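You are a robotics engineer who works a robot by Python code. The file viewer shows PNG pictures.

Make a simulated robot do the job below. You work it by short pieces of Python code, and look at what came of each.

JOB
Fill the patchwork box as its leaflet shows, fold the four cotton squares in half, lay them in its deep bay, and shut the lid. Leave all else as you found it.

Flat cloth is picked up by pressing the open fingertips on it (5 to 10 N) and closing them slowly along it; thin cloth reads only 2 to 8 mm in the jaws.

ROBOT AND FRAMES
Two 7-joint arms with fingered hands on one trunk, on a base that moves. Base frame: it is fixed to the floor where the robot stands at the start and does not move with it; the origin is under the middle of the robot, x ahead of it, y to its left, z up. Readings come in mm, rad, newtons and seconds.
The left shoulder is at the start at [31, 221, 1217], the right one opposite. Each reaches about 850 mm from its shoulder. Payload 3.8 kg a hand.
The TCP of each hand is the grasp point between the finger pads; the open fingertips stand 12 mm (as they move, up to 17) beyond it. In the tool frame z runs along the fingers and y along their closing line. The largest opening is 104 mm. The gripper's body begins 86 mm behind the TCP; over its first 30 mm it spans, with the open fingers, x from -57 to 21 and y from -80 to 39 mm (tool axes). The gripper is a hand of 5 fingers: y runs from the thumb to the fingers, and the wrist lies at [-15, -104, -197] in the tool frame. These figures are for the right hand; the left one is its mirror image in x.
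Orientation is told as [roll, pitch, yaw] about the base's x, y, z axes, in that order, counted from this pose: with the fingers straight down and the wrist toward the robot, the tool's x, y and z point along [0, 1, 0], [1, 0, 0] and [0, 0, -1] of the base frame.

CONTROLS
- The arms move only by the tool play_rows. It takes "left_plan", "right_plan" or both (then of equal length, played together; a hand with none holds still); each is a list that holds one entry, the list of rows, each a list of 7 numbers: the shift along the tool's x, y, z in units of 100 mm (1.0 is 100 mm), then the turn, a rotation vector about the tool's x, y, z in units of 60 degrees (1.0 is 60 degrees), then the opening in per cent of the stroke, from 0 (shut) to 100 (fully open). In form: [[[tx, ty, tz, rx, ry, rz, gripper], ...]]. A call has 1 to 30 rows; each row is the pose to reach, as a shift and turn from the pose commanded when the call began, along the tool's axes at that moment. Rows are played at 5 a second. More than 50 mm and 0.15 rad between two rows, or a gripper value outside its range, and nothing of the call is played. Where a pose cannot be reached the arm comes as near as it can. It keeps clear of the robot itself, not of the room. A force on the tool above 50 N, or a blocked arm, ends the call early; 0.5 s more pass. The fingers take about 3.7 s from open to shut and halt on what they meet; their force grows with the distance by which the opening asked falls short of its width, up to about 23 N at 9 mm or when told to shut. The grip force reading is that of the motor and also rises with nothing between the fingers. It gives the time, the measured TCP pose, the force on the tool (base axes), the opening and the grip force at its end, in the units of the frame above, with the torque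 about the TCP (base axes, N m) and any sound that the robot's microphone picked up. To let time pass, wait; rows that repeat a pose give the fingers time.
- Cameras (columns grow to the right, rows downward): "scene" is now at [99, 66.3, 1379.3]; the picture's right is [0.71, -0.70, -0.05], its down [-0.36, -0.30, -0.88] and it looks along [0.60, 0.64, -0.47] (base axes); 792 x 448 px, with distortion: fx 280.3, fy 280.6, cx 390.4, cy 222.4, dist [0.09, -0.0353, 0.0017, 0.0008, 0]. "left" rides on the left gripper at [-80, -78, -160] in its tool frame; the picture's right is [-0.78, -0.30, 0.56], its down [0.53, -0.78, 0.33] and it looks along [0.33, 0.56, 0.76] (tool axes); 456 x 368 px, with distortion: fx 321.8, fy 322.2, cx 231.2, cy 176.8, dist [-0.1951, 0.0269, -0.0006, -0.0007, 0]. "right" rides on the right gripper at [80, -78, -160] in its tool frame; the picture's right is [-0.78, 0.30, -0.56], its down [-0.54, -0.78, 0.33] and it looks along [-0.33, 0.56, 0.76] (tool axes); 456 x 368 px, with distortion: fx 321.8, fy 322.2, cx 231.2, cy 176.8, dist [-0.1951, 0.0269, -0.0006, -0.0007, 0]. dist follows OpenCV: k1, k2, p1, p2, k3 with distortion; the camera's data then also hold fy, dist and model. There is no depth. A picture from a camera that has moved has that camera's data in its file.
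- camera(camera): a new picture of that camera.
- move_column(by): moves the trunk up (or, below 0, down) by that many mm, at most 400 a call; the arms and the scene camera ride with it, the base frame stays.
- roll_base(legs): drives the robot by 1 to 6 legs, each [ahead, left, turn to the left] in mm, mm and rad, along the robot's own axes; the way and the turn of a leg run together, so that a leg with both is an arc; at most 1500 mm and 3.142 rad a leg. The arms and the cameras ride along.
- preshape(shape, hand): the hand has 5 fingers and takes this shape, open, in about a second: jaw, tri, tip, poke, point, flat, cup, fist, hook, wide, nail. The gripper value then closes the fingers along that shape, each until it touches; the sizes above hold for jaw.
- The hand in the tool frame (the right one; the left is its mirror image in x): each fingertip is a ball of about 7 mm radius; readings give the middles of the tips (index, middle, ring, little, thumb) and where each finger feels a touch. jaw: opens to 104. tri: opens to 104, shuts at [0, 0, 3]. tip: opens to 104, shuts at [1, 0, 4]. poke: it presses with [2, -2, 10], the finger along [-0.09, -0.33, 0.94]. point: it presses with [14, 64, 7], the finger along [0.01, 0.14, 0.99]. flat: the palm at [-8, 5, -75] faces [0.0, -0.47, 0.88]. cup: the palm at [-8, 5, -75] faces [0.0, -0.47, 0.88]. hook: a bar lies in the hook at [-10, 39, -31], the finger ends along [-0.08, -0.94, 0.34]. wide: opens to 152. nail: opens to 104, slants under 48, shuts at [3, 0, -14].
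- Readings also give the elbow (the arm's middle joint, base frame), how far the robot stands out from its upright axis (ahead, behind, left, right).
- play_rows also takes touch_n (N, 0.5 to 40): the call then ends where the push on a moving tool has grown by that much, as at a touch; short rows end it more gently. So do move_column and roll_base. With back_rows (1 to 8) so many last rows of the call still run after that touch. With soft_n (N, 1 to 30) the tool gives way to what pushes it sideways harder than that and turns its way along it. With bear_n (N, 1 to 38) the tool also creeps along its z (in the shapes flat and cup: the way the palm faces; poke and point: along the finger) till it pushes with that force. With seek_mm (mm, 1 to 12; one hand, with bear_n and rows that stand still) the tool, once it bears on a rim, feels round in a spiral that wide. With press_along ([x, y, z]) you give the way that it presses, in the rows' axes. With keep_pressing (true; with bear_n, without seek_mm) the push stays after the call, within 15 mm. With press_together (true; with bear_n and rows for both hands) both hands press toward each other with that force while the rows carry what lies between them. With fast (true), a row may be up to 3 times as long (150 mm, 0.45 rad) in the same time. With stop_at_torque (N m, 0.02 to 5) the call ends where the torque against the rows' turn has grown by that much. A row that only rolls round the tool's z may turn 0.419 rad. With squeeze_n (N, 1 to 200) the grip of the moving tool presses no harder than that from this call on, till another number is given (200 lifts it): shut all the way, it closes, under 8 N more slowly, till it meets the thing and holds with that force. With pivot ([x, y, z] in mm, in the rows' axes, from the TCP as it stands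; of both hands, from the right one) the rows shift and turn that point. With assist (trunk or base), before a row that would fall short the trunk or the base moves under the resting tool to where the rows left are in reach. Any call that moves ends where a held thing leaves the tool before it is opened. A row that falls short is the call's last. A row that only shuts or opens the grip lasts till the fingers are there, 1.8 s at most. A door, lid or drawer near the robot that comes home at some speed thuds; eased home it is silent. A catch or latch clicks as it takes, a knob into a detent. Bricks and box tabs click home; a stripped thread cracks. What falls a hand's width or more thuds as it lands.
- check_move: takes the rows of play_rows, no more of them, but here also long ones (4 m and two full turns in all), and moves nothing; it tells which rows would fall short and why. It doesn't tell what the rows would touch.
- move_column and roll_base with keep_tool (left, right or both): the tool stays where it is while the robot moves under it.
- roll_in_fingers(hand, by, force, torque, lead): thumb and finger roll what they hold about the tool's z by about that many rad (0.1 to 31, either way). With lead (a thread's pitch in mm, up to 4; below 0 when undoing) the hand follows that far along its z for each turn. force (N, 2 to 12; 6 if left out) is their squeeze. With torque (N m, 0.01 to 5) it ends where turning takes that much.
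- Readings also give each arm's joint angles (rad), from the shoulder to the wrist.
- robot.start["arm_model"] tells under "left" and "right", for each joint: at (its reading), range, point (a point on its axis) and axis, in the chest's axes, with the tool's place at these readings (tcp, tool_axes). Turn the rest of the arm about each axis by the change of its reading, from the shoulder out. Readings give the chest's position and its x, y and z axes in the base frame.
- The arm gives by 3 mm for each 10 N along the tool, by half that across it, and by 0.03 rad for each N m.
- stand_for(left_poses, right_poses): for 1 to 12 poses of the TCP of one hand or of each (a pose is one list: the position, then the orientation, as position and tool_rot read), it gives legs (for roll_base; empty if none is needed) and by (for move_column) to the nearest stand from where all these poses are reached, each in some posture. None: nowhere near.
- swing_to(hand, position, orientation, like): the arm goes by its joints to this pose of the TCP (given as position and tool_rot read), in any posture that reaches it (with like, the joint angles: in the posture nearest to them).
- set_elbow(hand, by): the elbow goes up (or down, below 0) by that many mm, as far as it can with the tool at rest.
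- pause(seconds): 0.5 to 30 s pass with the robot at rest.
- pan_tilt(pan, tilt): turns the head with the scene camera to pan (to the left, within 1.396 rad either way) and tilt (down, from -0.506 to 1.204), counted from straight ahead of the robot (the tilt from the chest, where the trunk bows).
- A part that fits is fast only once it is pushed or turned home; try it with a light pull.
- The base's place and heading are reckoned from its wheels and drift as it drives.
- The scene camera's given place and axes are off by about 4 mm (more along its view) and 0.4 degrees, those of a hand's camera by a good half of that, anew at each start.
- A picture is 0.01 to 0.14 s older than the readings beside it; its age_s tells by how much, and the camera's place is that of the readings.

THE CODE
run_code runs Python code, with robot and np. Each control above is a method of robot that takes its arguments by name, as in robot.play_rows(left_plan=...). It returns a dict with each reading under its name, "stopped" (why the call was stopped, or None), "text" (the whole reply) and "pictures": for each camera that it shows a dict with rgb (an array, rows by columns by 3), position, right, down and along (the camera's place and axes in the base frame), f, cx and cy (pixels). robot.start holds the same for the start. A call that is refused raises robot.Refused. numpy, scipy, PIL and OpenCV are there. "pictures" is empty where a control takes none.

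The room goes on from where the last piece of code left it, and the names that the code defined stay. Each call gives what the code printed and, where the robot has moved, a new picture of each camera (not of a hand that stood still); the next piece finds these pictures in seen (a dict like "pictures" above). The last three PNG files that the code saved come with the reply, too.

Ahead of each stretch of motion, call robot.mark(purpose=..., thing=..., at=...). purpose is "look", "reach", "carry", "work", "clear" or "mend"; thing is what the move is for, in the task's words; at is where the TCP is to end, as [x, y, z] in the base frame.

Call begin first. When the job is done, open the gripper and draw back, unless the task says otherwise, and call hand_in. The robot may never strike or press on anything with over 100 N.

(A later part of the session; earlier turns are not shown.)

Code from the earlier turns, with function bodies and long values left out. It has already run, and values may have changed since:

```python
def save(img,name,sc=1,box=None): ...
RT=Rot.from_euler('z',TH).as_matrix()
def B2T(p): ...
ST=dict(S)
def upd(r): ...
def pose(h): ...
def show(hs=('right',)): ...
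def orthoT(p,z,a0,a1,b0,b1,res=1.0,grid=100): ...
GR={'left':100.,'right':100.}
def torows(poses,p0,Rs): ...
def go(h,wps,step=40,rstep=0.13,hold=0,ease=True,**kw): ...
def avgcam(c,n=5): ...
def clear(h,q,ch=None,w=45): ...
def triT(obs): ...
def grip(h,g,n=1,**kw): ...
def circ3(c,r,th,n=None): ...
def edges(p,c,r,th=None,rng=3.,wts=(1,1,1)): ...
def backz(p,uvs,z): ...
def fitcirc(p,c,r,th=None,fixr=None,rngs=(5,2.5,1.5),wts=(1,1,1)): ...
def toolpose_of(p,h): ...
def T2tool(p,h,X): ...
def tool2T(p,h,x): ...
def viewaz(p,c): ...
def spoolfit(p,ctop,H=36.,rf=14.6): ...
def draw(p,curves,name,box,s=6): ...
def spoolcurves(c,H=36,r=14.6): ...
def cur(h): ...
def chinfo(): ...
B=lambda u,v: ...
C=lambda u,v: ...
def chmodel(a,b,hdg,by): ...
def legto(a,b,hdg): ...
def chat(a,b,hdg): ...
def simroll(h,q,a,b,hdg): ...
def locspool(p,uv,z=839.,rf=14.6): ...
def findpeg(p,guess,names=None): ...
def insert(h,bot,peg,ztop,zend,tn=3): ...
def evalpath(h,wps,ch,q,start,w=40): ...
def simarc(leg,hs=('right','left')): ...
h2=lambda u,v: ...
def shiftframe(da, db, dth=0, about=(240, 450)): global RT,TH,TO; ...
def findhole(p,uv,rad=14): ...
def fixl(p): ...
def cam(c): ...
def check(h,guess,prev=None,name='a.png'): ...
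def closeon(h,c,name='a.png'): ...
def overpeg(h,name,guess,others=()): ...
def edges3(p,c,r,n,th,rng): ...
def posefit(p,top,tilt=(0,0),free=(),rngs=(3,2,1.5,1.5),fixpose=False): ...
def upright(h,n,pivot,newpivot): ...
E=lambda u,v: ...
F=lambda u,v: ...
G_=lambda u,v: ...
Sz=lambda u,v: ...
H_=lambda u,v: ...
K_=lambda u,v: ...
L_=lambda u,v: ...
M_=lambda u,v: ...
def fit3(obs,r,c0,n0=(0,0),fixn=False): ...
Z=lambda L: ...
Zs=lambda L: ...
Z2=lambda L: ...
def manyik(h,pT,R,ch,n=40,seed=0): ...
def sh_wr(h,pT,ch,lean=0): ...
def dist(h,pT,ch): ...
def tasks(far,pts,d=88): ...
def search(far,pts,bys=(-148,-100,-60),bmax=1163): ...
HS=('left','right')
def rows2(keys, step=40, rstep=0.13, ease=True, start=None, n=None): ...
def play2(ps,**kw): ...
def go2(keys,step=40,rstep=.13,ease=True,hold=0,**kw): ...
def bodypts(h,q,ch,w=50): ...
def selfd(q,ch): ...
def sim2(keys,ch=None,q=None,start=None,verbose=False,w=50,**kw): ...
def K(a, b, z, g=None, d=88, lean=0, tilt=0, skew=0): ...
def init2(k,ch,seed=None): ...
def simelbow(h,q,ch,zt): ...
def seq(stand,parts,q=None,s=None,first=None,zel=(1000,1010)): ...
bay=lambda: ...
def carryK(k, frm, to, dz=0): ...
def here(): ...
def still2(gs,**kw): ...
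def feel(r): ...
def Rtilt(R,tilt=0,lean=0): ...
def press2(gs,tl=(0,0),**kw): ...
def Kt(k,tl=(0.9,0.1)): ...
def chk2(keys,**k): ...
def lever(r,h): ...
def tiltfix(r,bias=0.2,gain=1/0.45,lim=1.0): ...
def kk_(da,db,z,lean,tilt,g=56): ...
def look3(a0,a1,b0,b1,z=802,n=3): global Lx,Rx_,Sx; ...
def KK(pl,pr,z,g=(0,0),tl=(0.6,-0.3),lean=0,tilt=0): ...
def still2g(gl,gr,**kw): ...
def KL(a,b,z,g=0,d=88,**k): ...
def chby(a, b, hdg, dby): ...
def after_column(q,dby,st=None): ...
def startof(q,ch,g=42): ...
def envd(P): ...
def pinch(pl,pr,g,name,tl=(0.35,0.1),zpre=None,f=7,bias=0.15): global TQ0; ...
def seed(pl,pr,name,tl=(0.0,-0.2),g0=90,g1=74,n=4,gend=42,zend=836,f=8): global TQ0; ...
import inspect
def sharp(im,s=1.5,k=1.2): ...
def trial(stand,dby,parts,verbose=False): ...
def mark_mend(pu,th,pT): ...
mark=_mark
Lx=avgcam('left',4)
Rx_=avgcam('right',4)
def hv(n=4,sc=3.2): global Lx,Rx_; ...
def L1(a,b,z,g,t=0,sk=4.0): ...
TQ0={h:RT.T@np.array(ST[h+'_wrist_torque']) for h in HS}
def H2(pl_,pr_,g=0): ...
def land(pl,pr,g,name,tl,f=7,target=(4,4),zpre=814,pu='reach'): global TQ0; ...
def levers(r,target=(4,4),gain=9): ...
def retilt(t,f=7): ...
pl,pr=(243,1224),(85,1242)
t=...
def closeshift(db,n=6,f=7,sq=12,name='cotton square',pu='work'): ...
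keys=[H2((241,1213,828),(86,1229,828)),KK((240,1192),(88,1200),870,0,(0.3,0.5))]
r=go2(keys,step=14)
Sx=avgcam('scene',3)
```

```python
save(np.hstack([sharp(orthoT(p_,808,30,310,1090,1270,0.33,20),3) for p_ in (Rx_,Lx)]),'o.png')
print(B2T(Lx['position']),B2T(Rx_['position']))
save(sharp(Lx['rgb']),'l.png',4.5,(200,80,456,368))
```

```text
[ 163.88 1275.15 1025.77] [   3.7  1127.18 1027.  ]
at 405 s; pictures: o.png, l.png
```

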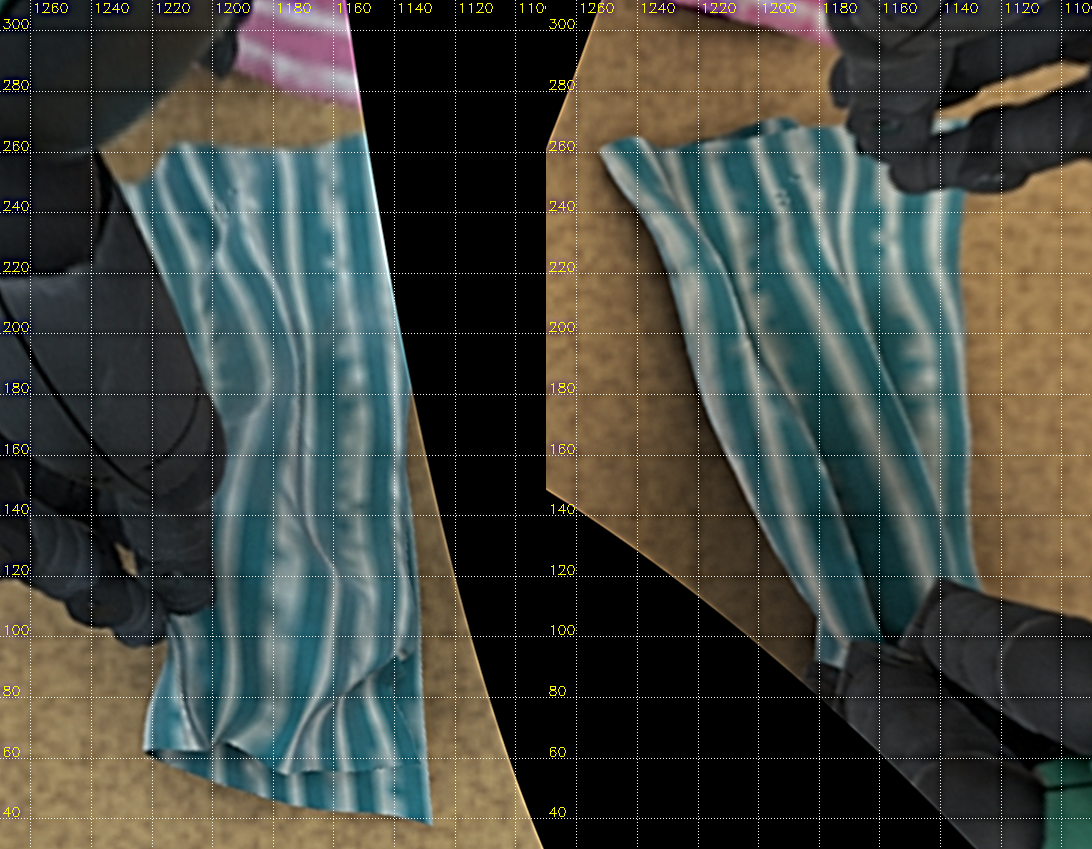

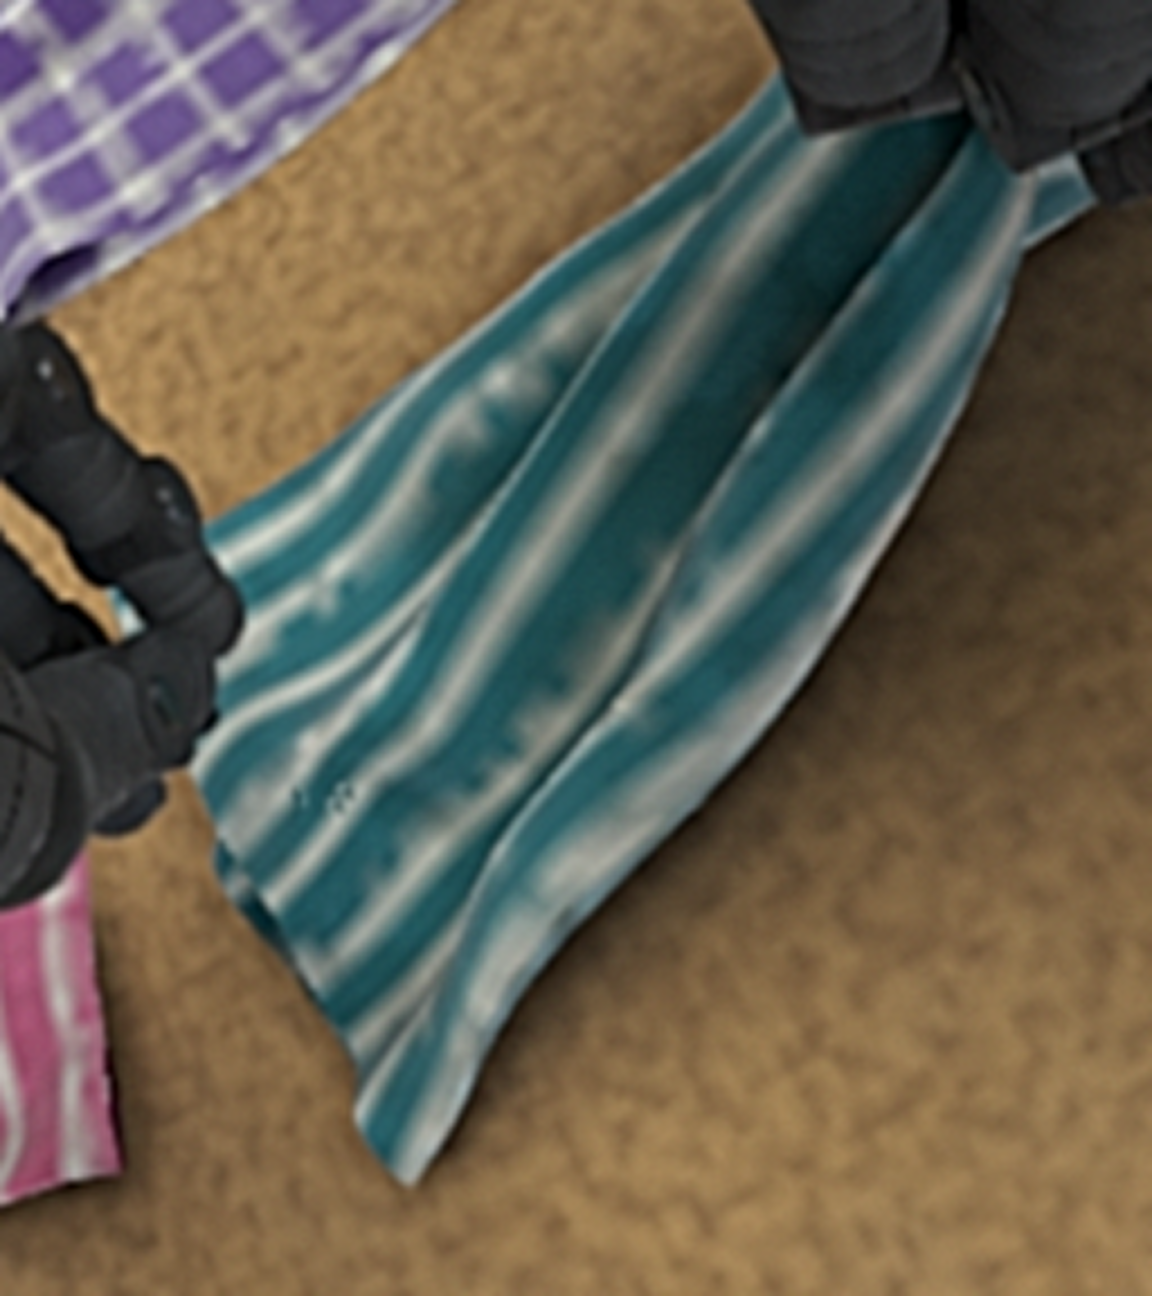

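```python
keys=[{'left':L1(230,1220,845,30,0.2,10)},{'left':L1(228,1225,826,31,0.2,13)},{'left':L1(228,1225,814,31,0.2,13)}]
q,s=sim2(keys,step=14)
mark('mend','teal cotton square',[228,1225,811])
r=go('left',[k['left'] for k in keys],step=14); 
TQ0={h:RT.T@np.array(ST[h+'_wrist_torque']) for h in HS}
r=grip('left',31,4,bear_n=6); feel(r); print(lever(r,'left')); show(HS); hv()
```

```text
left {'e': 0, 'arm': (85, 'fence'), 'hand': (999,), 'q4': [2.04, 2.15], 'q6': 1.35, 'dq': 0.08, 'el': [-4.0, 1573.0, 996.0]} [0.33, 1.18, -0.32, 2.14, 1.45, -1.07, -0.5]
   right {'e': 0, 'arm': (95, 'box'), 'hand': (999,), 'q4': [2.0, 2.0], 'q6': 1.02, 'dq': 0, 'el': [23.0, 775.0, 1044.0]} [1.51, 0.29, -1.52, 2.0, 1.4, -1.02, -0.1]
   self [ 39 133  61] rows 7
  left touch [] tq [-0.19  0.06 -0.01] tips [[-9.6, 22.8, 3.9], [9.0, 23.3, 5.0], [-0.9, -24.1, 2.8]]
  right touch [] tq [-0.08  0.15  0.07] tips [[9.3, 0.5, 4.1], [-12.5, -1.3, 3.8], [0.1, -8.6, 4.0]]
(np.float64(-25.751896874831644), np.float64(6.6), np.float64(-0.16996251937388884))
stopped: None | t 408.5 | base (array([-234.95, 1130.82]), np.float64(-15.3)) | chest [-213.25 1124.86 1118.8 ] | travel [-193.0, 263.0]
left [ 227.96 1224.27  810.8 ] ypr [-77.03  -0.4   -0.4 ] w 31.8 gf 0.1 F [ 0.07 -0.35  6.6 ] elbow [  -3.68 1572.02  994.  ] q [0.323, 1.168, -0.319, 2.133, 1.454, -1.066, -0.508]
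right [  88.7  1197.67  866.2 ] ypr [86.72  0.69 -0.23] w 0.0 gf 12.0 F [1.15 0.16 0.7 ] elbow [  22.76  775.14 1044.  ] q [1.51, 0.288, -1.513, 2.0, 1.407, -1.025, -0.096]
at 409 s; pictures: scene, left, h.png
```

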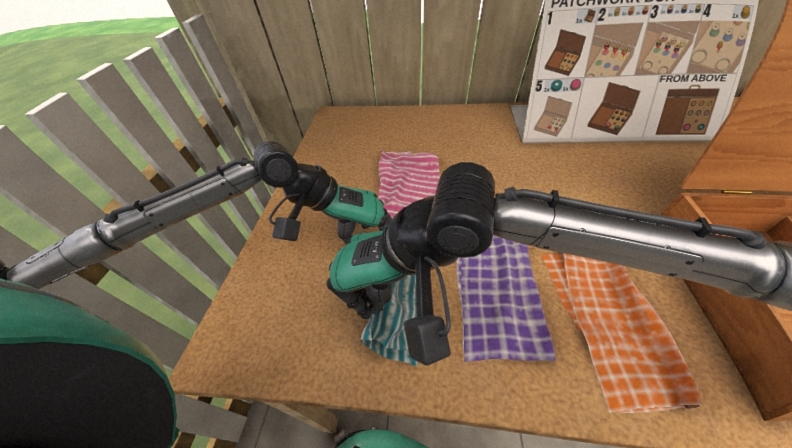

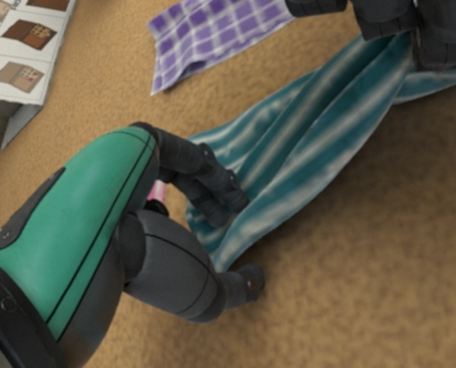

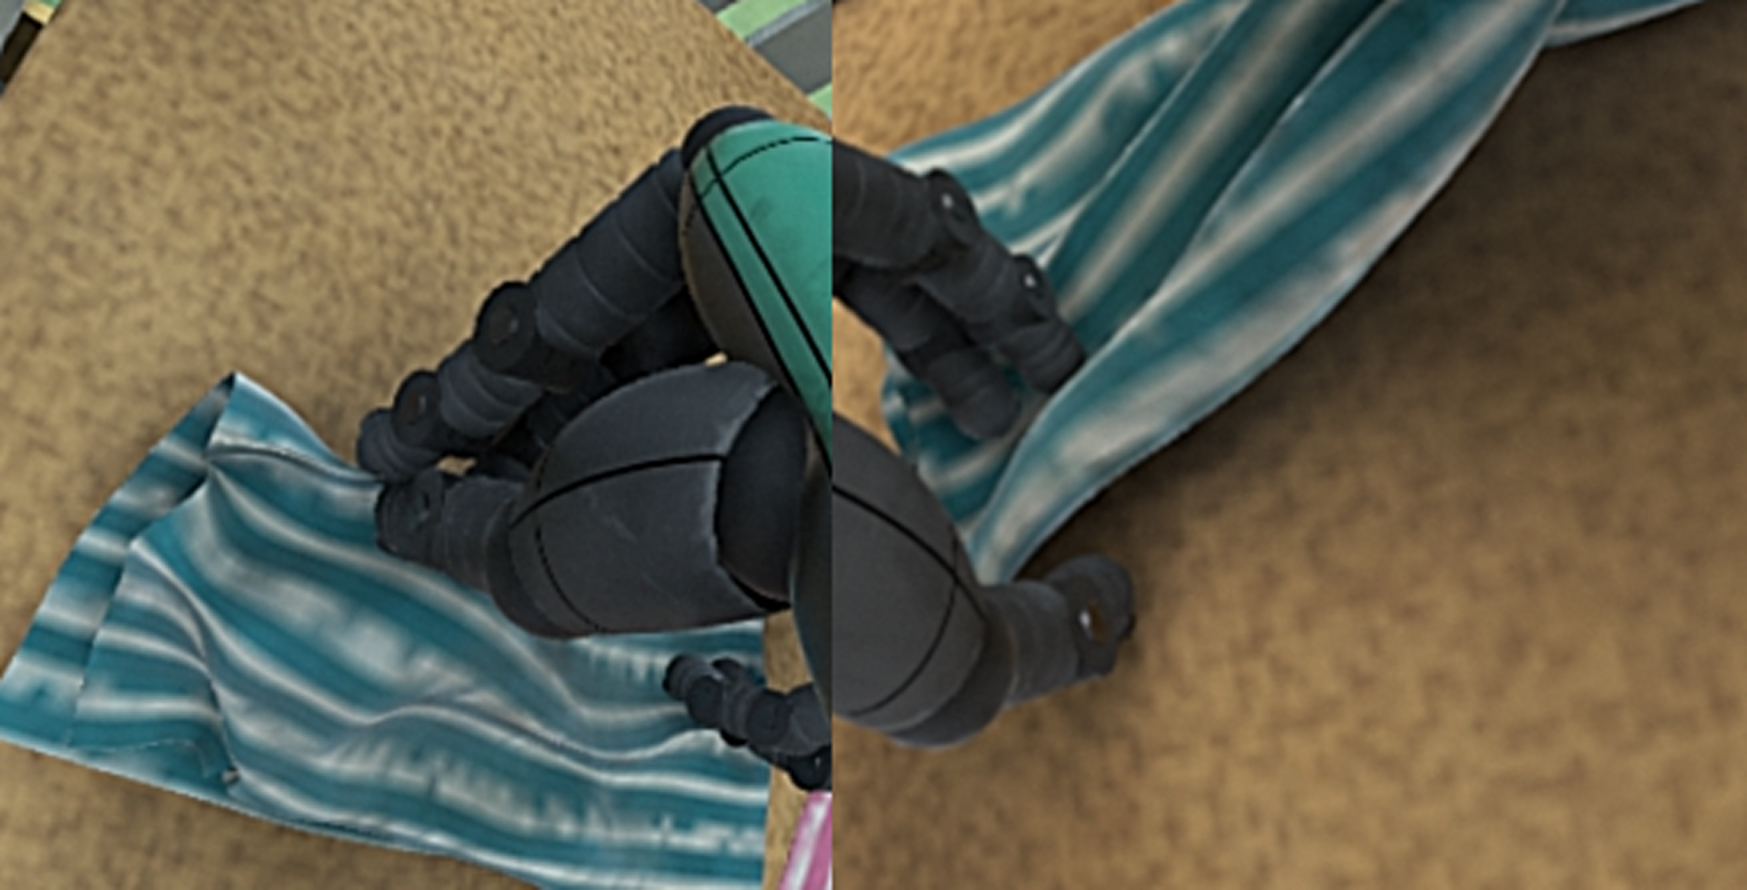

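```python
p,R=pose('left')
r=upd(robot.play_rows(left_plan=[torows([(p,Rtilt(R,0.9),31),(p,Rtilt(R,0.9),0),(p,Rtilt(R,0.9),0)],p,R)],bear_n=4,squeeze_n=18)); GR['left']=0
show(('left',)); feel(r); hv()
```

```text
stopped: None | t 411.2 | base (array([-234.95, 1130.82]), np.float64(-15.3)) | chest [-212.66 1124.72 1118.7 ] | travel [-193.0, 263.0]
left [ 227.91 1224.4   811.7 ] ypr [-76.97  -0.69  -0.52] w 0.0 gf 18.3 F [ 1.15 -1.14  3.1 ] elbow [  -4.6  1573.17  994.9 ] q [0.316, 1.173, -0.311, 2.135, 1.464, -1.059, -0.511]
  left touch [] tq [-0.05  0.05  0.01] tips [[-12.1, 6.0, 5.3], [13.6, 3.9, 4.6], [1.7, -9.7, 4.5]]
  right touch [] tq [-0.05  0.17  0.08] tips [[9.3, 0.5, 4.1], [-12.5, -1.3, 3.8], [0.1, -8.6, 4.0]]
at 411 s; pictures: scene, left, h.png
```

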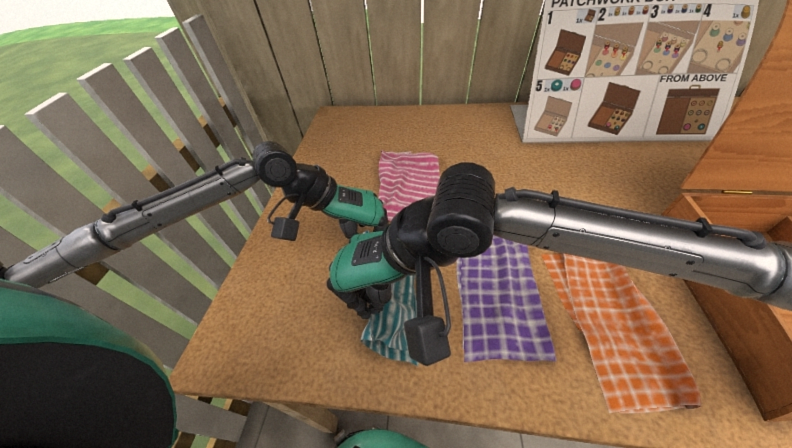

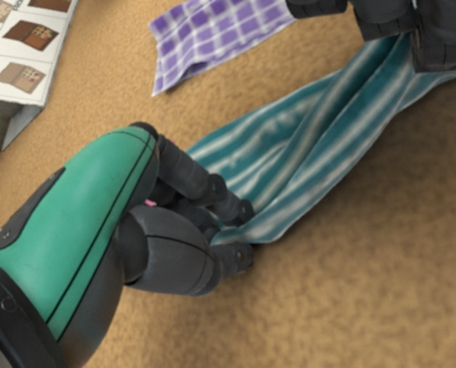

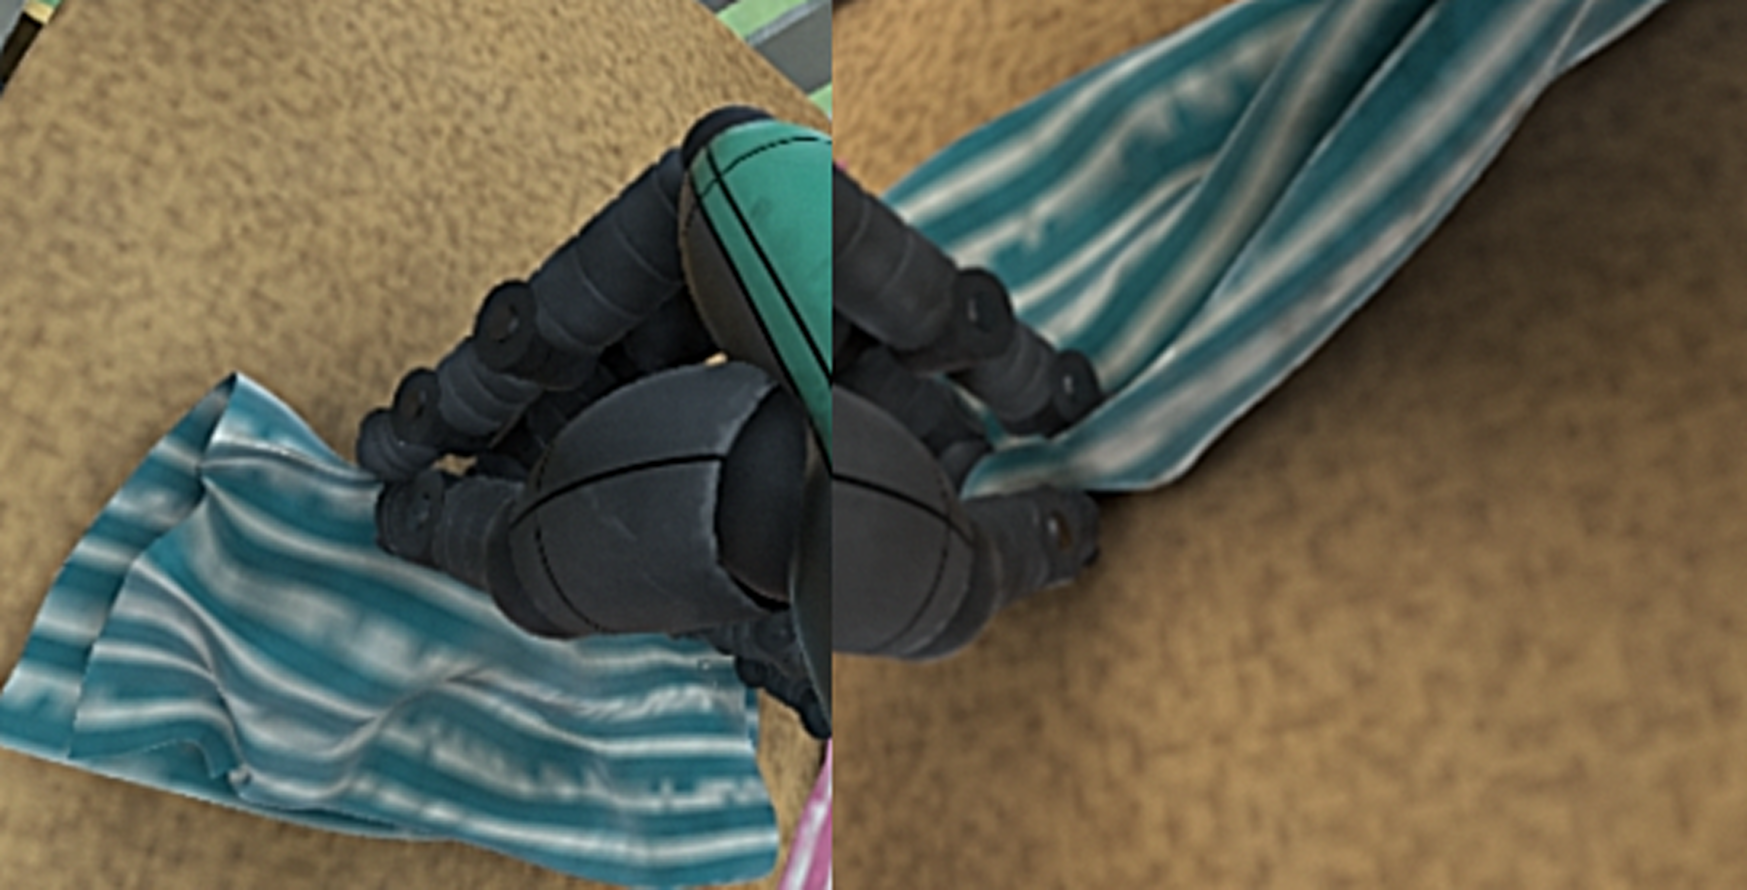

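```python
def KB(b,z,g=0,tilt=0,lean=0,a=179,d=72): return KK((a+d,b),(a-d,b),z,g,(0,0),lean=lean,tilt=tilt)
lift=[{'left':L1(232,1200,866,0,0.3,3)},KB(1150,920,a=165),KB(1120,1015,a=179)]
q1,s1=sim2(lift,step=20,w=10)
lay=[('over',[KB(693,1015)]),('down',[KB(693,940,tilt=4),KB(645,885,tilt=10),KB(594,832,tilt=15),KB(578,828,tilt=15)]),('up',[KB(590,880,25,tilt=12),KB(640,940,31,tilt=5)]),
('purple',[KB(800,930,31,d=78),KB(946,840,31,d=78,a=185),KB(946,811,31,d=78,a=185)]),('lift',[KB(1000,880),KB(1040,930),KB(900,1015)]),
('orange',[KB(830,900,31,d=78,a=145),KB(805,811,31,d=78,a=145)])]
for stand in [(-225,900,-12),(-225,850,-12),(-225,800,-10),(-240,850,-5)]:
    ch=chat(*stand); s=startof(q1,ch,0); q=dict(q1); print('==',stand,[B2T(s[h][0]).round().tolist() for h in HS],[clear(h,q[h],ch,10) for h in HS])
    for nm,keys in lay:
        print(nm); q,s=sim2(keys,ch,q,s,w=25 if nm in('down','up') else 31)
```

```text
09, 2.07, 1.74, -1.36, -0.19]
   self [ 68 107  39] rows 10
orange
   left {'e': 0, 'arm': (67, 'table'), 'hand': (43, 'box', 6), 'q4': [1.86, 1.98], 'q6': 1.58, 'dq': 0.08, 'el': [98.0, 1199.0, 939.0]} [0.95, 0.58, -0.94, 1.86, 1.2, -1.23, -0.38]
   right {'e': 0, 'arm': (38, 'box'), 'hand': (80, 'box', 2), 'q4': [2.13, 2.34], 'q6': 1.34, 'dq': 0.11, 'el': [-96.0, 424.0, 1001.0]} [1.11, 0.94, -1.28, 2.29, 1.47, -1.07, -0.57]
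   self [69 89 71] rows 7
== (-225, 850, -12) [[261.0, 867.0, 1015.0], [117.0, 859.0, 1015.0]] [((136, 'table'), (121, 'lid', 14)), ((149, 'box'), (170, 'box', 2))]
over
   left {'e': 0, 'arm': (71, 'lid'), 'hand': (48, 'lid', 14), 'q4': [1.61, 1.89], 'q6': 1.66, 'dq': 0.09, 'el': [163.0, 1051.0, 1029.0]} [1.39, 0.26, -0.81, 1.61, 1.34, -1.57, -0.23]
   right {'e': 0, 'arm': (144, 'box'), 'hand': (119, 'box', 0), 'q4': [2.03, 2.15], 'q6': 1.4, 'dq': 0.11, 'el': [-80.0, 358.0, 1093.0]} [1.57, 0.99, -1.05, 2.15, 2.06, -1.4, -0.59]
   self [68 61 86] rows 6
down
   left {'e': 0, 'arm': (26, 'lid'), 'hand': (-1, 'tray', 4), 'q4': [1.38, 1.7], 'q6': 1.54, 'dq': 0.09, 'el': [110.0, 1013.0, 931.0]} [1.03, 0.11, -0.95, 1.38, 1.15, -1.0, -0.51]
   right {'e': 0, 'arm': (79, 'tray'), 'hand': (11, 'tray', 2), 'q4': [2.14, 2.21], 'q6': 1.37, 'dq': 0.09, 'el': [-146.0, 338.0, 1064.0]} [1.32, 1.21, -1.3, 2.14, 1.67, -1.29, -0.91]
   self [ 68  38 123] rows 8
up
   left {'e': 0, 'arm': (29, 'lid'), 'hand': (8, 'tray', 4), 'q4': [1.4, 1.56], 'q6': 1.37, 'dq': 0.1, 'el': [146.0, 1033.0, 986.0]} [1.24, 0.2, -0.88, 1.56, 1.21, -1.37, -0.3]
   right {'e': 0, 'arm': (96, 'tray'), 'hand': (14, 'tray', 2), 'q4': [2.15, 2.18], 'q6': 1.37, 'dq': 0.08, 'el': [-123.0, 342.0, 1082.0]} [1.46, 1.14, -1.15, 2.18, 1.95, -1.36, -0.77]
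   self [ 68  39 138] rows 5
purple
   left {'e': 0, 'arm': (50, 'lid'), 'hand': (34, 'lid', 14), 'q4': [1.61, 1.95], 'q6': 1.5, 'dq': 0.1, 'el': [29.0, 1262.0, 967.0]} [0.65, 0.98, -0.53, 1.9, 1.54, -1.28, -0.82]
   right {'e': 0, 'arm': (51, 'box'), 'hand': (41, 'box', 1), 'q4': [1.89, 2.23], 'q6': 1.34, 'dq': 0.12, 'el': [46.0, 521.0, 1008.0]} [1.39, 0.25, -1.56, 1.89, 1.32, -0.97, -0.18]
   self [69 58 57] rows 11
lift
   left {'e': 0, 'arm': (105, 'table'), 'hand': (149, 'lid', 6), 'q4': [1.93, 1.99], 'q6': 1.63, 'dq': 0.17, 'el': [106.0, 1219.0, 1021.0]} [1.17, 0.85, -0.55, 1.94, 1.69, -1.63, -0.42]
   right {'e': 0, 'arm': (58, 'box'), 'hand': (193, 'box', 2), 'q4': [1.69, 1.99], 'q6': 1.33, 'dq': 0.11, 'el': [56.0, 500.0, 1084.0]} [1.61, 0.31, -1.15, 1.99, 1.68, -1.33, -0.12]
   self [ 68 119  20] rows 10
orange
   left {'e': 0, 'arm': (68, 'table'), 'hand': (43, 'box', 6), 'q4': [1.95, 2.05], 'q6': 1.6, 'dq': 0.08, 'el': [77.0, 1189.0, 940.0]} [0.86, 0.71, -0.84, 1.95, 1.26, -1.24, -0.46]
   right {'e': 0, 'arm': (38, 'box'), 'hand': (80, 'box', 2), 'q4': [2.06, 2.3], 'q6': 1.31, 'dq': 0.11, 'el': [-54.0, 401.0, 994.0]} [1.19, 0.77, -1.38, 2.26, 1.37, -1.05, -0.4]
   self [ 69 103  61] rows 7
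== (-225, 800, -10) [[260.0, 834.0, 1015.0], [116.0, 821.0, 1015.0]] [((136, 'table'), (93, 'lid', 14)), ((149, 'box'), (146, 'box', 2))]
over
   left {'e': 0, 'arm': (71, 'lid'), 'hand': (48, 'lid', 14), 'q4': [1.7, 1.89], 'q6': 1.66, 'dq': 0.09, 'el': [152.0, 1040.0, 1021.0]} [1.35, 0.35, -0.77, 1.7, 1.39, -1.61, -0.27]
   right {'e': 0, 'arm': (143, 'box'), 'hand': (119, 'box', 0), 'q4': [2.03, 2.18], 'q6': 1.34, 'dq': 0.11, 'el': [-40.0, 327.0, 1095.0]} [1.6, 0.9, -1.09, 2.18, 1.99, -1.34, -0.44]
   self [68 70 86] rows 5
down
   left {'e': 0, 'arm': (26, 'lid'), 'hand': (-1, 'tray', 4), 'q4': [1.5, 1.78], 'q6': 1.57, 'dq': 0.09, 'el': [97.0, 1004.0, 921.0]} [0.98, 0.2, -0.91, 1.5, 1.18, -1.05, -0.55]
   right {'e': 0, 'arm': (79, 'tray'), 'hand': (11, 'tray', 2), 'q4': [2.2, 2.24], 'q6': 1.32, 'dq': 0.09, 'el': [-112.0, 297.0, 1061.0]} [1.36, 1.15, -1.36, 2.21, 1.61, -1.25, -0.75]
   self [ 68  48 104] rows 8
up
   left {'e': 0, 'arm': (29, 'lid'), 'hand': (8, 'tray', 4), 'q4': [1.52, 1.66], 'q6': 1.41, 'dq': 0.1, 'el': [135.0, 1023.0, 977.0]} [1.19, 0.28, -0.84, 1.66, 1.26, -1.41, -0.33]
   right {'e': 0, 'arm': (96, 'tray'), 'hand': (14, 'tray', 2), 'q4': [2.22, 2.24], 'q6': 1.32, 'dq': 0.08, 'el': [-84.0, 304.0, 1082.0]} [1.5, 1.07, -1.2, 2.24, 1.89, -1.3, -0.61]
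   self [ 68  49 121] rows 5
purple
   left {'e': 0, 'arm': (50, 'lid'), 'hand': (34, 'lid', 14), 'q4': [1.7, 1.94], 'q6': 1.53, 'dq': 0.1, 'el': [4.0, 1230.0, 973.0]} [0.59, 1.02, -0.46, 1.86, 1.61, -1.32, -0.94]
   right {'e': 0, 'arm': (62, 'box'), 'hand': (41, 'box', 1), 'q4': [1.79, 2.25], 'q6': 1.28, 'dq': 0.12, 'el': [70.0, 516.0, 1015.0]} [1.42, 0.13, -1.6, 1.79, 1.29, -0.94, -0.09]
   self [69 66 43] rows 11
lift
   left {'e': 0, 'arm': (111, 'table'), 'hand': (149, 'lid', 6), 'q4': [1.88, 1.93], 'q6': 1.66, 'dq': 0.17, 'el': [79.0, 1198.0, 1023.0]} [1.13, 0.92, -0.49, 1.92, 1.75, -1.66, -0.52]
   right {'e': 0, 'arm': (69, 'box'), 'hand': (193, 'box', 2), 'q4': [1.54, 1.91], 'q6': 1.3, 'dq': 0.11, 'el': [80.0, 492.0, 1092.0]} [1.65, 0.2, -1.19, 1.91, 1.62, -1.3, -0.04]
   self [ 68 125   6] rows 10
orange
   left {'e': 0, 'arm': (72, 'table'), 'hand': (43, 'box', 6), 'q4': [1.96, 2.06], 'q6': 1.62, 'dq': 0.08, 'el': [50.0, 1172.0, 944.0]} [0.79, 0.79, -0.76, 1.98, 1.33, -1.26, -0.56]
   right {'e': 0, 'arm': (38, 'box'), 'hand': (80, 'box', 2), 'q4': [1.99, 2.25], 'q6': 1.28, 'dq': 0.12, 'el': [-8.0, 384.0, 995.0]} [1.26, 0.64, -1.47, 2.23, 1.28, -1.02, -0.23]
   self [ 69 111  51] rows 7
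== (-240, 850, -5) [[240.0, 926.0, 1015.0], [98.0, 900.0, 1015.0]] [((136, 'table'), (181, 'lid', 6)), ((151, 'box'), (202, 'box', 2))]
over
   left {'e': 0, 'arm': (71, 'lid'), 'hand': (51, 'lid', 14), 'q4': [1.41, 1.88], 'q6': 1.66, 'dq': 0.12, 'el': [126.0, 1044.0, 1045.0]} [1.46, 0.09, -0.87, 1.41, 1.35, -1.54, -0.35]
   right {'e': 0, 'arm': (141, 'box'), 'hand': (119, 'box', 0), 'q4': [2.04, 2.2], 'q6': 1.38, 'dq': 0.12, 'el': [-80.0, 355.0, 1098.0]} [1.54, 1.16, -1.01, 2.2, 2.08, -1.38, -0.59]
   self [68 42 86] rows 7
down
   left {'e': 0, 'arm': (26, 'lid'), 'hand': (-1, 'tray', 4), 'q4': [1.14, 1.5], 'q6': 1.51, 'dq': 0.11, 'el': [77.0, 996.0, 951.0]} [1.11, -0.08, -0.98, 1.14, 1.22, -1.0, -0.66]
   right {'e': 0, 'arm': (79, 'tray'), 'hand': (11, 'tray', 2), 'q4': [2.18, 2.26], 'q6': 1.35, 'dq': 0.09, 'el': [-144.0, 337.0, 1081.0]} [1.27, 1.38, -1.27, 2.18, 1.7, -1.24, -0.92]
   self [ 68  17 126] rows 8
up
   left {'e': 0, 'arm': (29, 'lid'), 'hand': (8, 'tray', 4), 'q4': [1.17, 1.35], 'q6': 1.34, 'dq': 0.09, 'el': [111.0, 1024.0, 1004.0]} [1.32, 0.02, -0.93, 1.35, 1.25, -1.34, -0.42]
   right {'e': 0, 'arm': (96, 'tray'), 'hand': (14, 'tray', 2), 'q4': [2.19, 2.23], 'q6': 1.33, 'dq': 0.08, 'el': [-124.0, 341.0, 1092.0]} [1.43, 1.32, -1.11, 2.23, 1.98, -1.33, -0.78]
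   self [ 68  19 148] rows 5
purple
   left {'e': 0, 'arm': (50, 'lid'), 'hand': (34, 'lid', 14), 'q4': [1.4, 1.77], 'q6': 1.51, 'dq': 0.09, 'el': [14.0, 1239.0, 951.0]} [0.86, 0.76, -0.69, 1.72, 1.48, -1.37, -0.87]
   right {'e': 0, 'arm': (49, 'box'), 'hand': (41, 'box', 1), 'q4': [1.94, 2.28], 'q6': 1.31, 'dq': 0.12, 'el': [55.0, 519.0, 1005.0]} [1.36, 0.39, -1.51, 1.94, 1.28, -0.97, -0.15]
   self [69 39 71] rows 11
lift
   left {'e': 0, 'arm': (86, 'table'), 'hand': (149, 'lid', 6), 'q4': [1.76, 1.82], 'q6': 1.68, 'dq': 0.1, 'el': [84.0, 1203.0, 1023.0]} [1.29, 0.64, -0.66, 1.76, 1.62, -1.66, -0.5]
   right {'e': 0, 'arm': (56, 'box'), 'hand': (193, 'box', 2), 'q4': [1.74, 2.04], 'q6': 1.33, 'dq': 0.11, 'el': [67.0, 499.0, 1081.0]} [1.6, 0.45, -1.12, 2.04, 1.67, -1.33, -0.08]
   self [68 99 35] rows 10
orange
   left {'e': 0, 'arm': (66, 'table'), 'hand': (43, 'box', 6), 'q4': [1.77, 1.87], 'q6': 1.63, 'dq': 0.07, 'el': [52.0, 1172.0, 938.0]} [0.97, 0.52, -0.93, 1.77, 1.27, -1.28, -0.55]
   right {'e': 0, 'arm': (38, 'box'), 'hand': (80, 'box', 2), 'q4': [2.11, 2.34], 'q6': 1.32, 'dq': 0.11, 'el': [-46.0, 397.0, 1003.0]} [1.15, 0.91, -1.33, 2.31, 1.36, -1.02, -0.38]
   self [69 84 70] rows 7
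at 411 s; pictures: none, as the robot has not moved
```

```python
mark('carry','teal cotton square',[179,1120,1015])
r=go2(lift,step=20); show(HS); feel(r); hv()
Sx=avgcam('scene',3); save(sharp(Sx['rgb']),'s.png',4,(280,150,560,400))
```

```text
stopped: None | t 414.5 | base (array([-234.95, 1130.82]), np.float64(-15.3)) | chest [-212.69 1125.17 1119.4 ] | travel [-193.0, 263.0]
left [ 250.29 1121.26 1013.7 ] ypr [-90.04   0.11   0.  ] w 0.0 gf 18.6 F [ 0.   0.  -0.1] elbow [ 130.25 1445.54 1008.  ] q [1.176, 0.709, -0.543, 1.906, 1.548, -1.667, -0.333]
right [ 107.64 1120.21 1015.2 ] ypr [90.1  -0.23  0.4 ] w 0.0 gf 12.0 F [0.67 0.04 0.7 ] elbow [   3.9   727.64 1104.  ] q [1.684, 0.461, -1.208, 1.993, 1.848, -1.278, -0.297]
  left touch [] tq [-0.02  0.01  0.  ] tips [[-11.7, 1.3, 3.6], [13.6, 3.9, 4.6], [3.6, -7.2, 3.5]]
  right touch [] tq [-0.06  0.07  0.03] tips [[9.3, 0.5, 4.1], [-12.5, -1.3, 3.8], [0.1, -8.6, 4.0]]
at 415 s; pictures: scene, right, left, h.png, s.png
```

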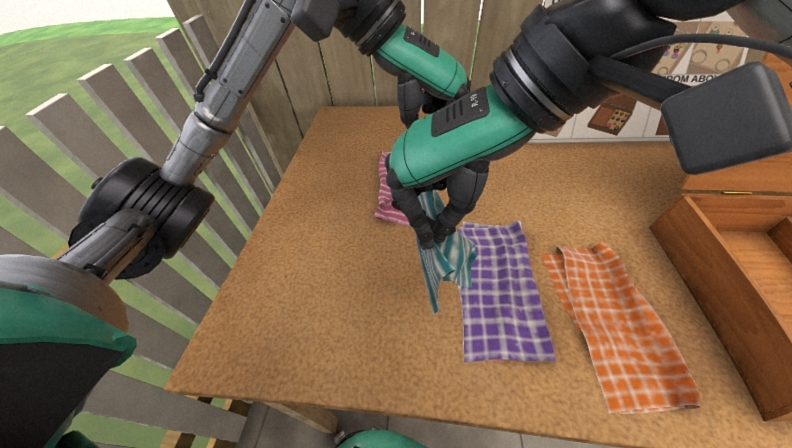

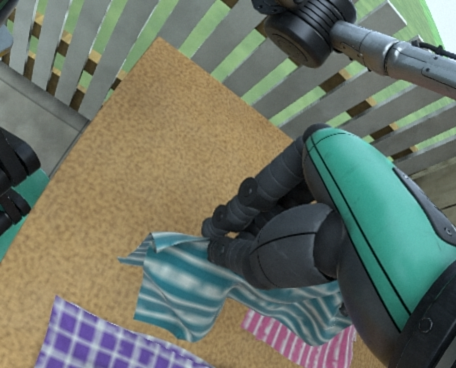

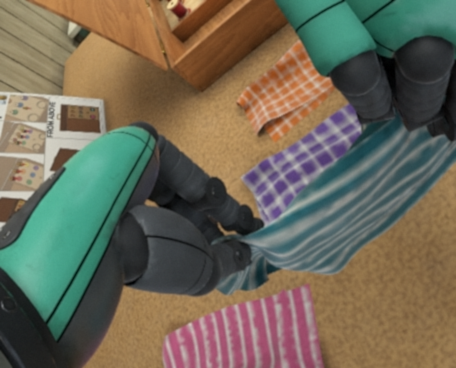

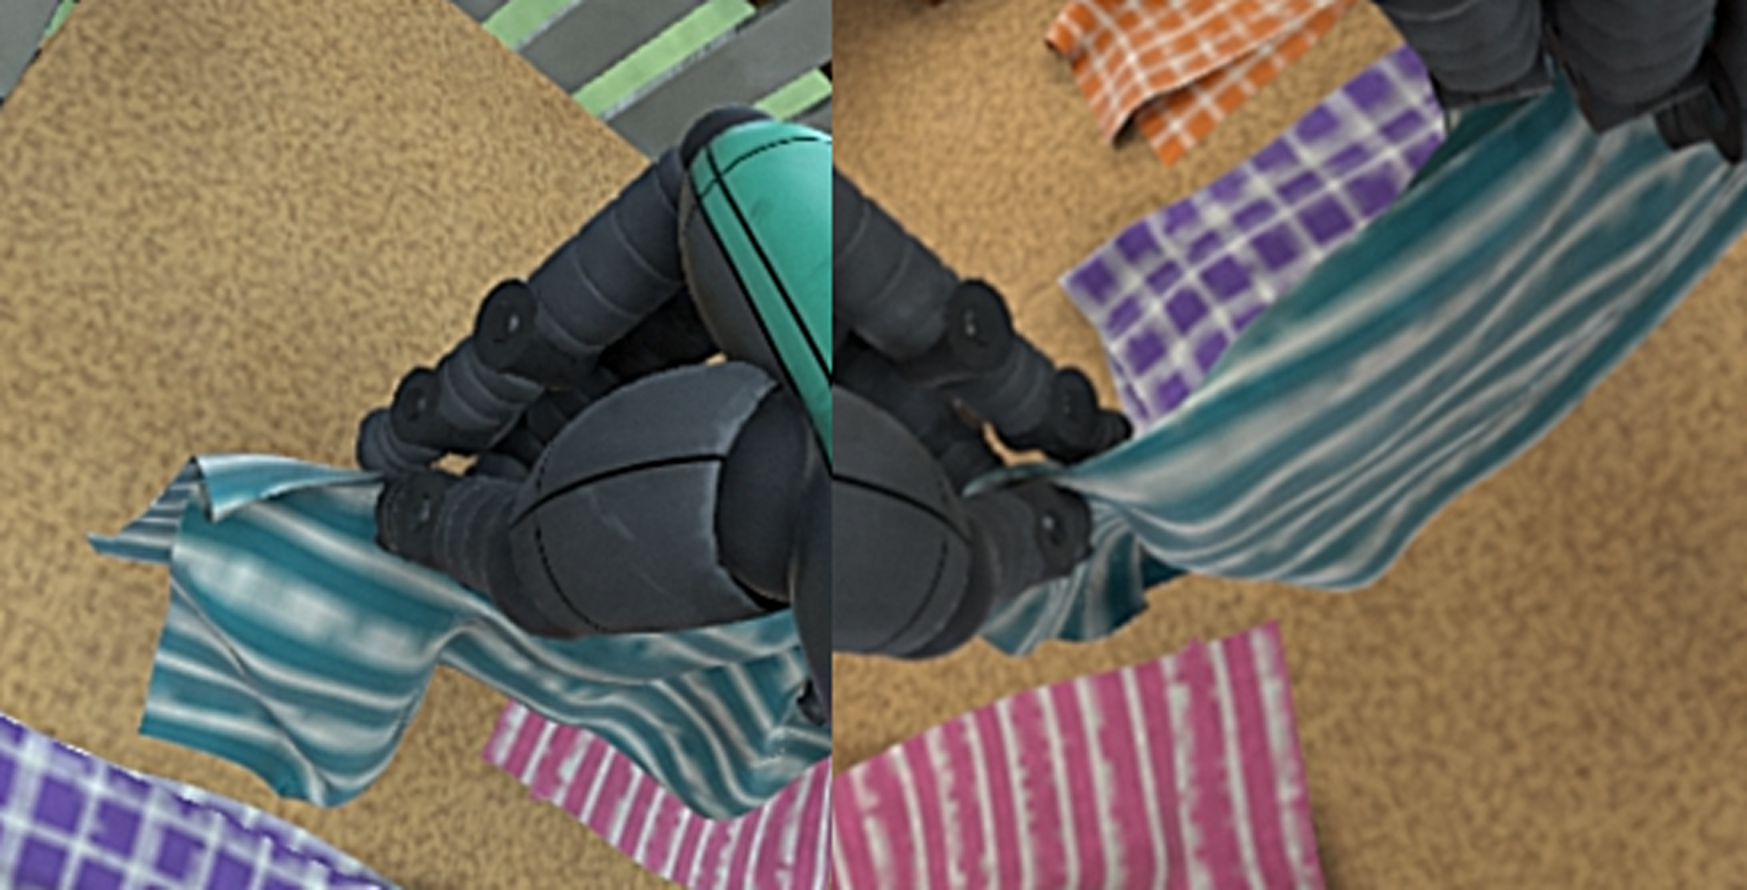

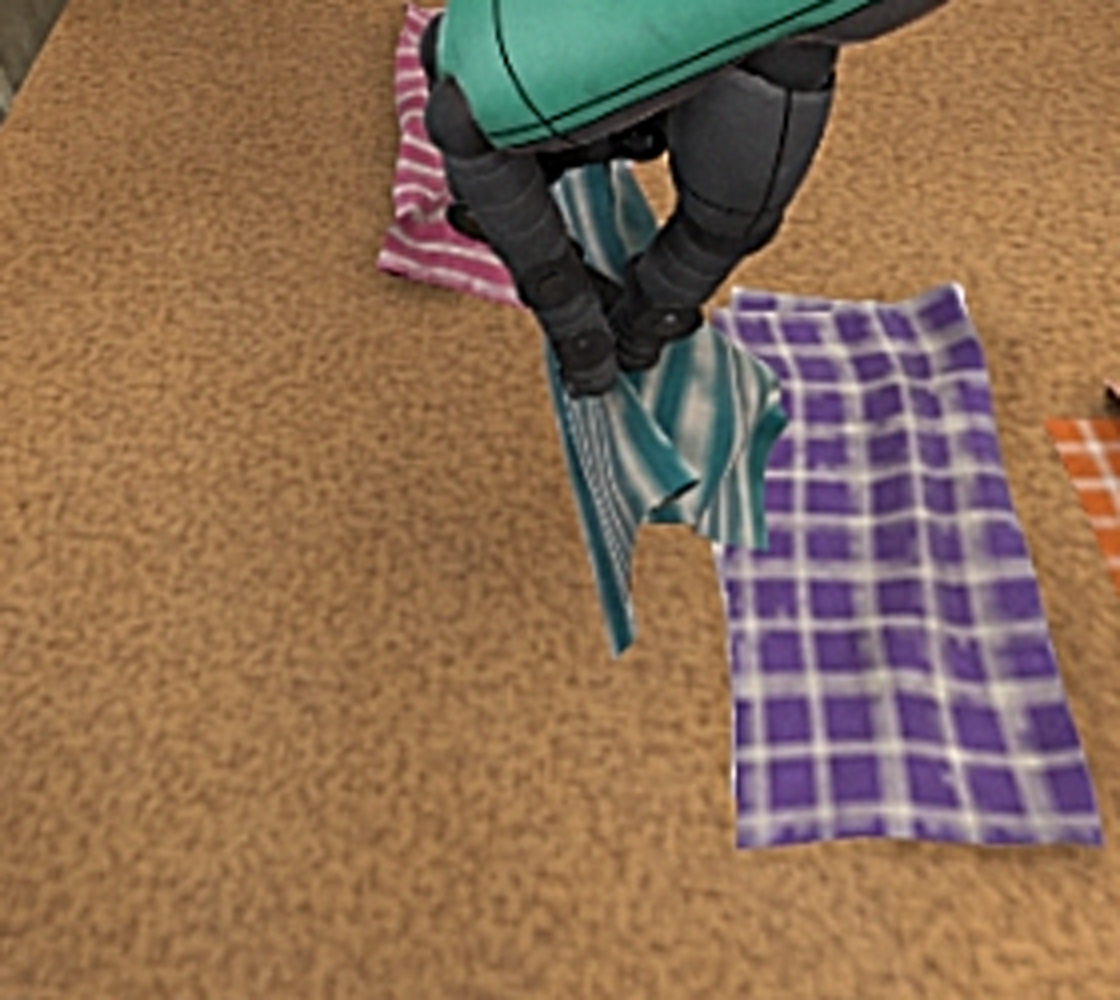

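```python
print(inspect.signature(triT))
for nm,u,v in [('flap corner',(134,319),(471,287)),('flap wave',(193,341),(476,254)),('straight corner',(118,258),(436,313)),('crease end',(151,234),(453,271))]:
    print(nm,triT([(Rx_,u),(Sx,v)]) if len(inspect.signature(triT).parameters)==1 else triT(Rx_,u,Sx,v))
q0={h:np.array(ST[h+'_joint angles']) for h in HS}
layp=[('over',[KB(700,1015),KB(590,1000,tilt=-5),KB(575,975,tilt=-5)]),('down',[KB(575,935,tilt=-8),KB(618,885,tilt=-14),KB(662,834,tilt=-22),KB(677,829,tilt=-22)]),('up',[KB(665,880,25,tilt=-15),KB(680,950,31,tilt=-5)])]
for stand in [(-225,820,-12),(-225,780,-12)]:
    ch=chat(*stand); s=startof(q0,ch,0); q=dict(q0); print('==',stand,[B2T(s[h][0]).round().tolist() for h in HS],[clear(h,q[h],ch,10) for h in HS])
    for nm,keys in layp:
        print(nm); q,s=sim2(keys,ch,q,s,w=25)
```

```text
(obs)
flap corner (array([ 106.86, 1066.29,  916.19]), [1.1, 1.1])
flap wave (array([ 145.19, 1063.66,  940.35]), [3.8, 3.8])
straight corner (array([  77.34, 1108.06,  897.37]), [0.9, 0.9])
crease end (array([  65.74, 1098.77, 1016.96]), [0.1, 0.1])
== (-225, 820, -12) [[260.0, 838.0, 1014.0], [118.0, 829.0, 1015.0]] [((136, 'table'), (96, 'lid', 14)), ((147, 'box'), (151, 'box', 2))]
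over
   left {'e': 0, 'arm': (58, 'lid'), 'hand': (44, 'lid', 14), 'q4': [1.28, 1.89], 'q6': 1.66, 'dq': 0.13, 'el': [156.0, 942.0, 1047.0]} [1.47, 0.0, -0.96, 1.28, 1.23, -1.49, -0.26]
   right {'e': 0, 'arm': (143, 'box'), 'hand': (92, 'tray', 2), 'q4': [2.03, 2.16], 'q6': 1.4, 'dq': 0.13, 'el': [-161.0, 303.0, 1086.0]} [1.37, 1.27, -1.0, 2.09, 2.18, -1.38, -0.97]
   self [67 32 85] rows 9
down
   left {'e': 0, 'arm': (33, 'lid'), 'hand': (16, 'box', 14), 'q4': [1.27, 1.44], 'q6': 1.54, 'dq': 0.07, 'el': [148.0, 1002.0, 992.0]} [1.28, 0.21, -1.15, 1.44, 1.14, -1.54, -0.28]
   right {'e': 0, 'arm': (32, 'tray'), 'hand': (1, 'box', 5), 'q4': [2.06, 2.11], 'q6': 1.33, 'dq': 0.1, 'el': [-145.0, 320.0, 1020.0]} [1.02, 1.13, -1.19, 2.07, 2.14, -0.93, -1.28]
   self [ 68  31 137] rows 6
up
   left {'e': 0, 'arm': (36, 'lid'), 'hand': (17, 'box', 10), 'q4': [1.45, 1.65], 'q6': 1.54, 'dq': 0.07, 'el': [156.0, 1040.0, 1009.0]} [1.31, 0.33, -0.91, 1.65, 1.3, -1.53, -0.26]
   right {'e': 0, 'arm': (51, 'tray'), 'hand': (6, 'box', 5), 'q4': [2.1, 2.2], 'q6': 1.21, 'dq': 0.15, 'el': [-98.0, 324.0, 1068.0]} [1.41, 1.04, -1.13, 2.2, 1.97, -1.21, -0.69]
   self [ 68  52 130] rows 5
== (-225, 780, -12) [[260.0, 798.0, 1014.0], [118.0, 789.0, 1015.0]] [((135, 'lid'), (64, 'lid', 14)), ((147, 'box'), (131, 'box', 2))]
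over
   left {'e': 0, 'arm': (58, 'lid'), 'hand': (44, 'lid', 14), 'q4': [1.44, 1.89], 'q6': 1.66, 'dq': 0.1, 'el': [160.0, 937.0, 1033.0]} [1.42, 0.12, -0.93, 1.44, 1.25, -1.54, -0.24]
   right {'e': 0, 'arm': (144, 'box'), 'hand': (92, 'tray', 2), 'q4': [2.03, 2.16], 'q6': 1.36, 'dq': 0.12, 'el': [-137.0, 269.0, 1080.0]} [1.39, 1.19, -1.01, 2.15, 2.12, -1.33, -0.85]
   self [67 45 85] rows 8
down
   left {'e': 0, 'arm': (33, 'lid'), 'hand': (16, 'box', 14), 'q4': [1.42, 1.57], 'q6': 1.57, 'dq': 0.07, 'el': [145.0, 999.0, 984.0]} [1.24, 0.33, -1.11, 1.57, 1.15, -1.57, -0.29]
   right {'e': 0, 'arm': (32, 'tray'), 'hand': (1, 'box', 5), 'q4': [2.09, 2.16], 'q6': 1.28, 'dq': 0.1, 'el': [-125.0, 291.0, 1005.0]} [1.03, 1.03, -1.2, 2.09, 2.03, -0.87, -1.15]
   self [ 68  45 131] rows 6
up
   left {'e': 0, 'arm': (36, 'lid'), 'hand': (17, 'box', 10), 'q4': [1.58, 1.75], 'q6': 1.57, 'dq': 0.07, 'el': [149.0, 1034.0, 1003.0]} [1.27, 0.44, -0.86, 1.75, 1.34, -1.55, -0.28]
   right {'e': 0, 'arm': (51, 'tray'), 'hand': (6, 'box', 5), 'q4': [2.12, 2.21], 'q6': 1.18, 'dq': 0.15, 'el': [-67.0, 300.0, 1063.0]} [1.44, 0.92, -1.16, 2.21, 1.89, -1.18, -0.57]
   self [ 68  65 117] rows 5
at 415 s; pictures: none, as the robot has not moved
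```

```python
mark('carry','teal cotton square',[189,803,1015])
upd(robot.roll_base(legs=[legto(-225,790,-12)])); show(HS); feel(ST)
look3(0,420,400,850,z=885)
save(sharp(Sx['rgb']),'s.png',2)
```

```text
stopped: None | t 417.0 | base (array([-223.17,  789.26]), np.float64(-11.5)) | chest [-204.    785.03 1119.5 ] | travel [-194.0, 263.0]
left [ 259.16  808.42 1014.1 ] ypr [-86.6   0.    0. ] w 0.0 gf 18.4 F [-0.24  0.21  0.  ] elbow [ 120.03 1124.08 1008.1 ] q [1.178, 0.709, -0.543, 1.906, 1.548, -1.667, -0.335]
right [ 115.99  798.47 1014.6 ] ypr [93.48 -0.11  0.4 ] w 0.0 gf 11.9 F [0.83 0.41 0.7 ] elbow [  35.04  399.7  1103.9 ] q [1.684, 0.463, -1.208, 1.995, 1.848, -1.278, -0.297]
  left touch [None, None, None, None, [-4.0, -13.0, 13.0]] tq [-0.03 -0.04  0.05] tips [[-11.7, 1.3, 3.6], [13.6, 3.9, 4.6], [3.6, -7.2, 3.5]]
  right touch [[13.0, 23.0, 12.0], None, None, None, None] tq [-0.1   0.07  0.05] tips [[9.3, 0.5, 4.1], [-12.5, -1.3, 3.8], [0.1, -8.6, 4.0]]
at 417 s; pictures: scene, right, left, o.png, h.png, s.png
```

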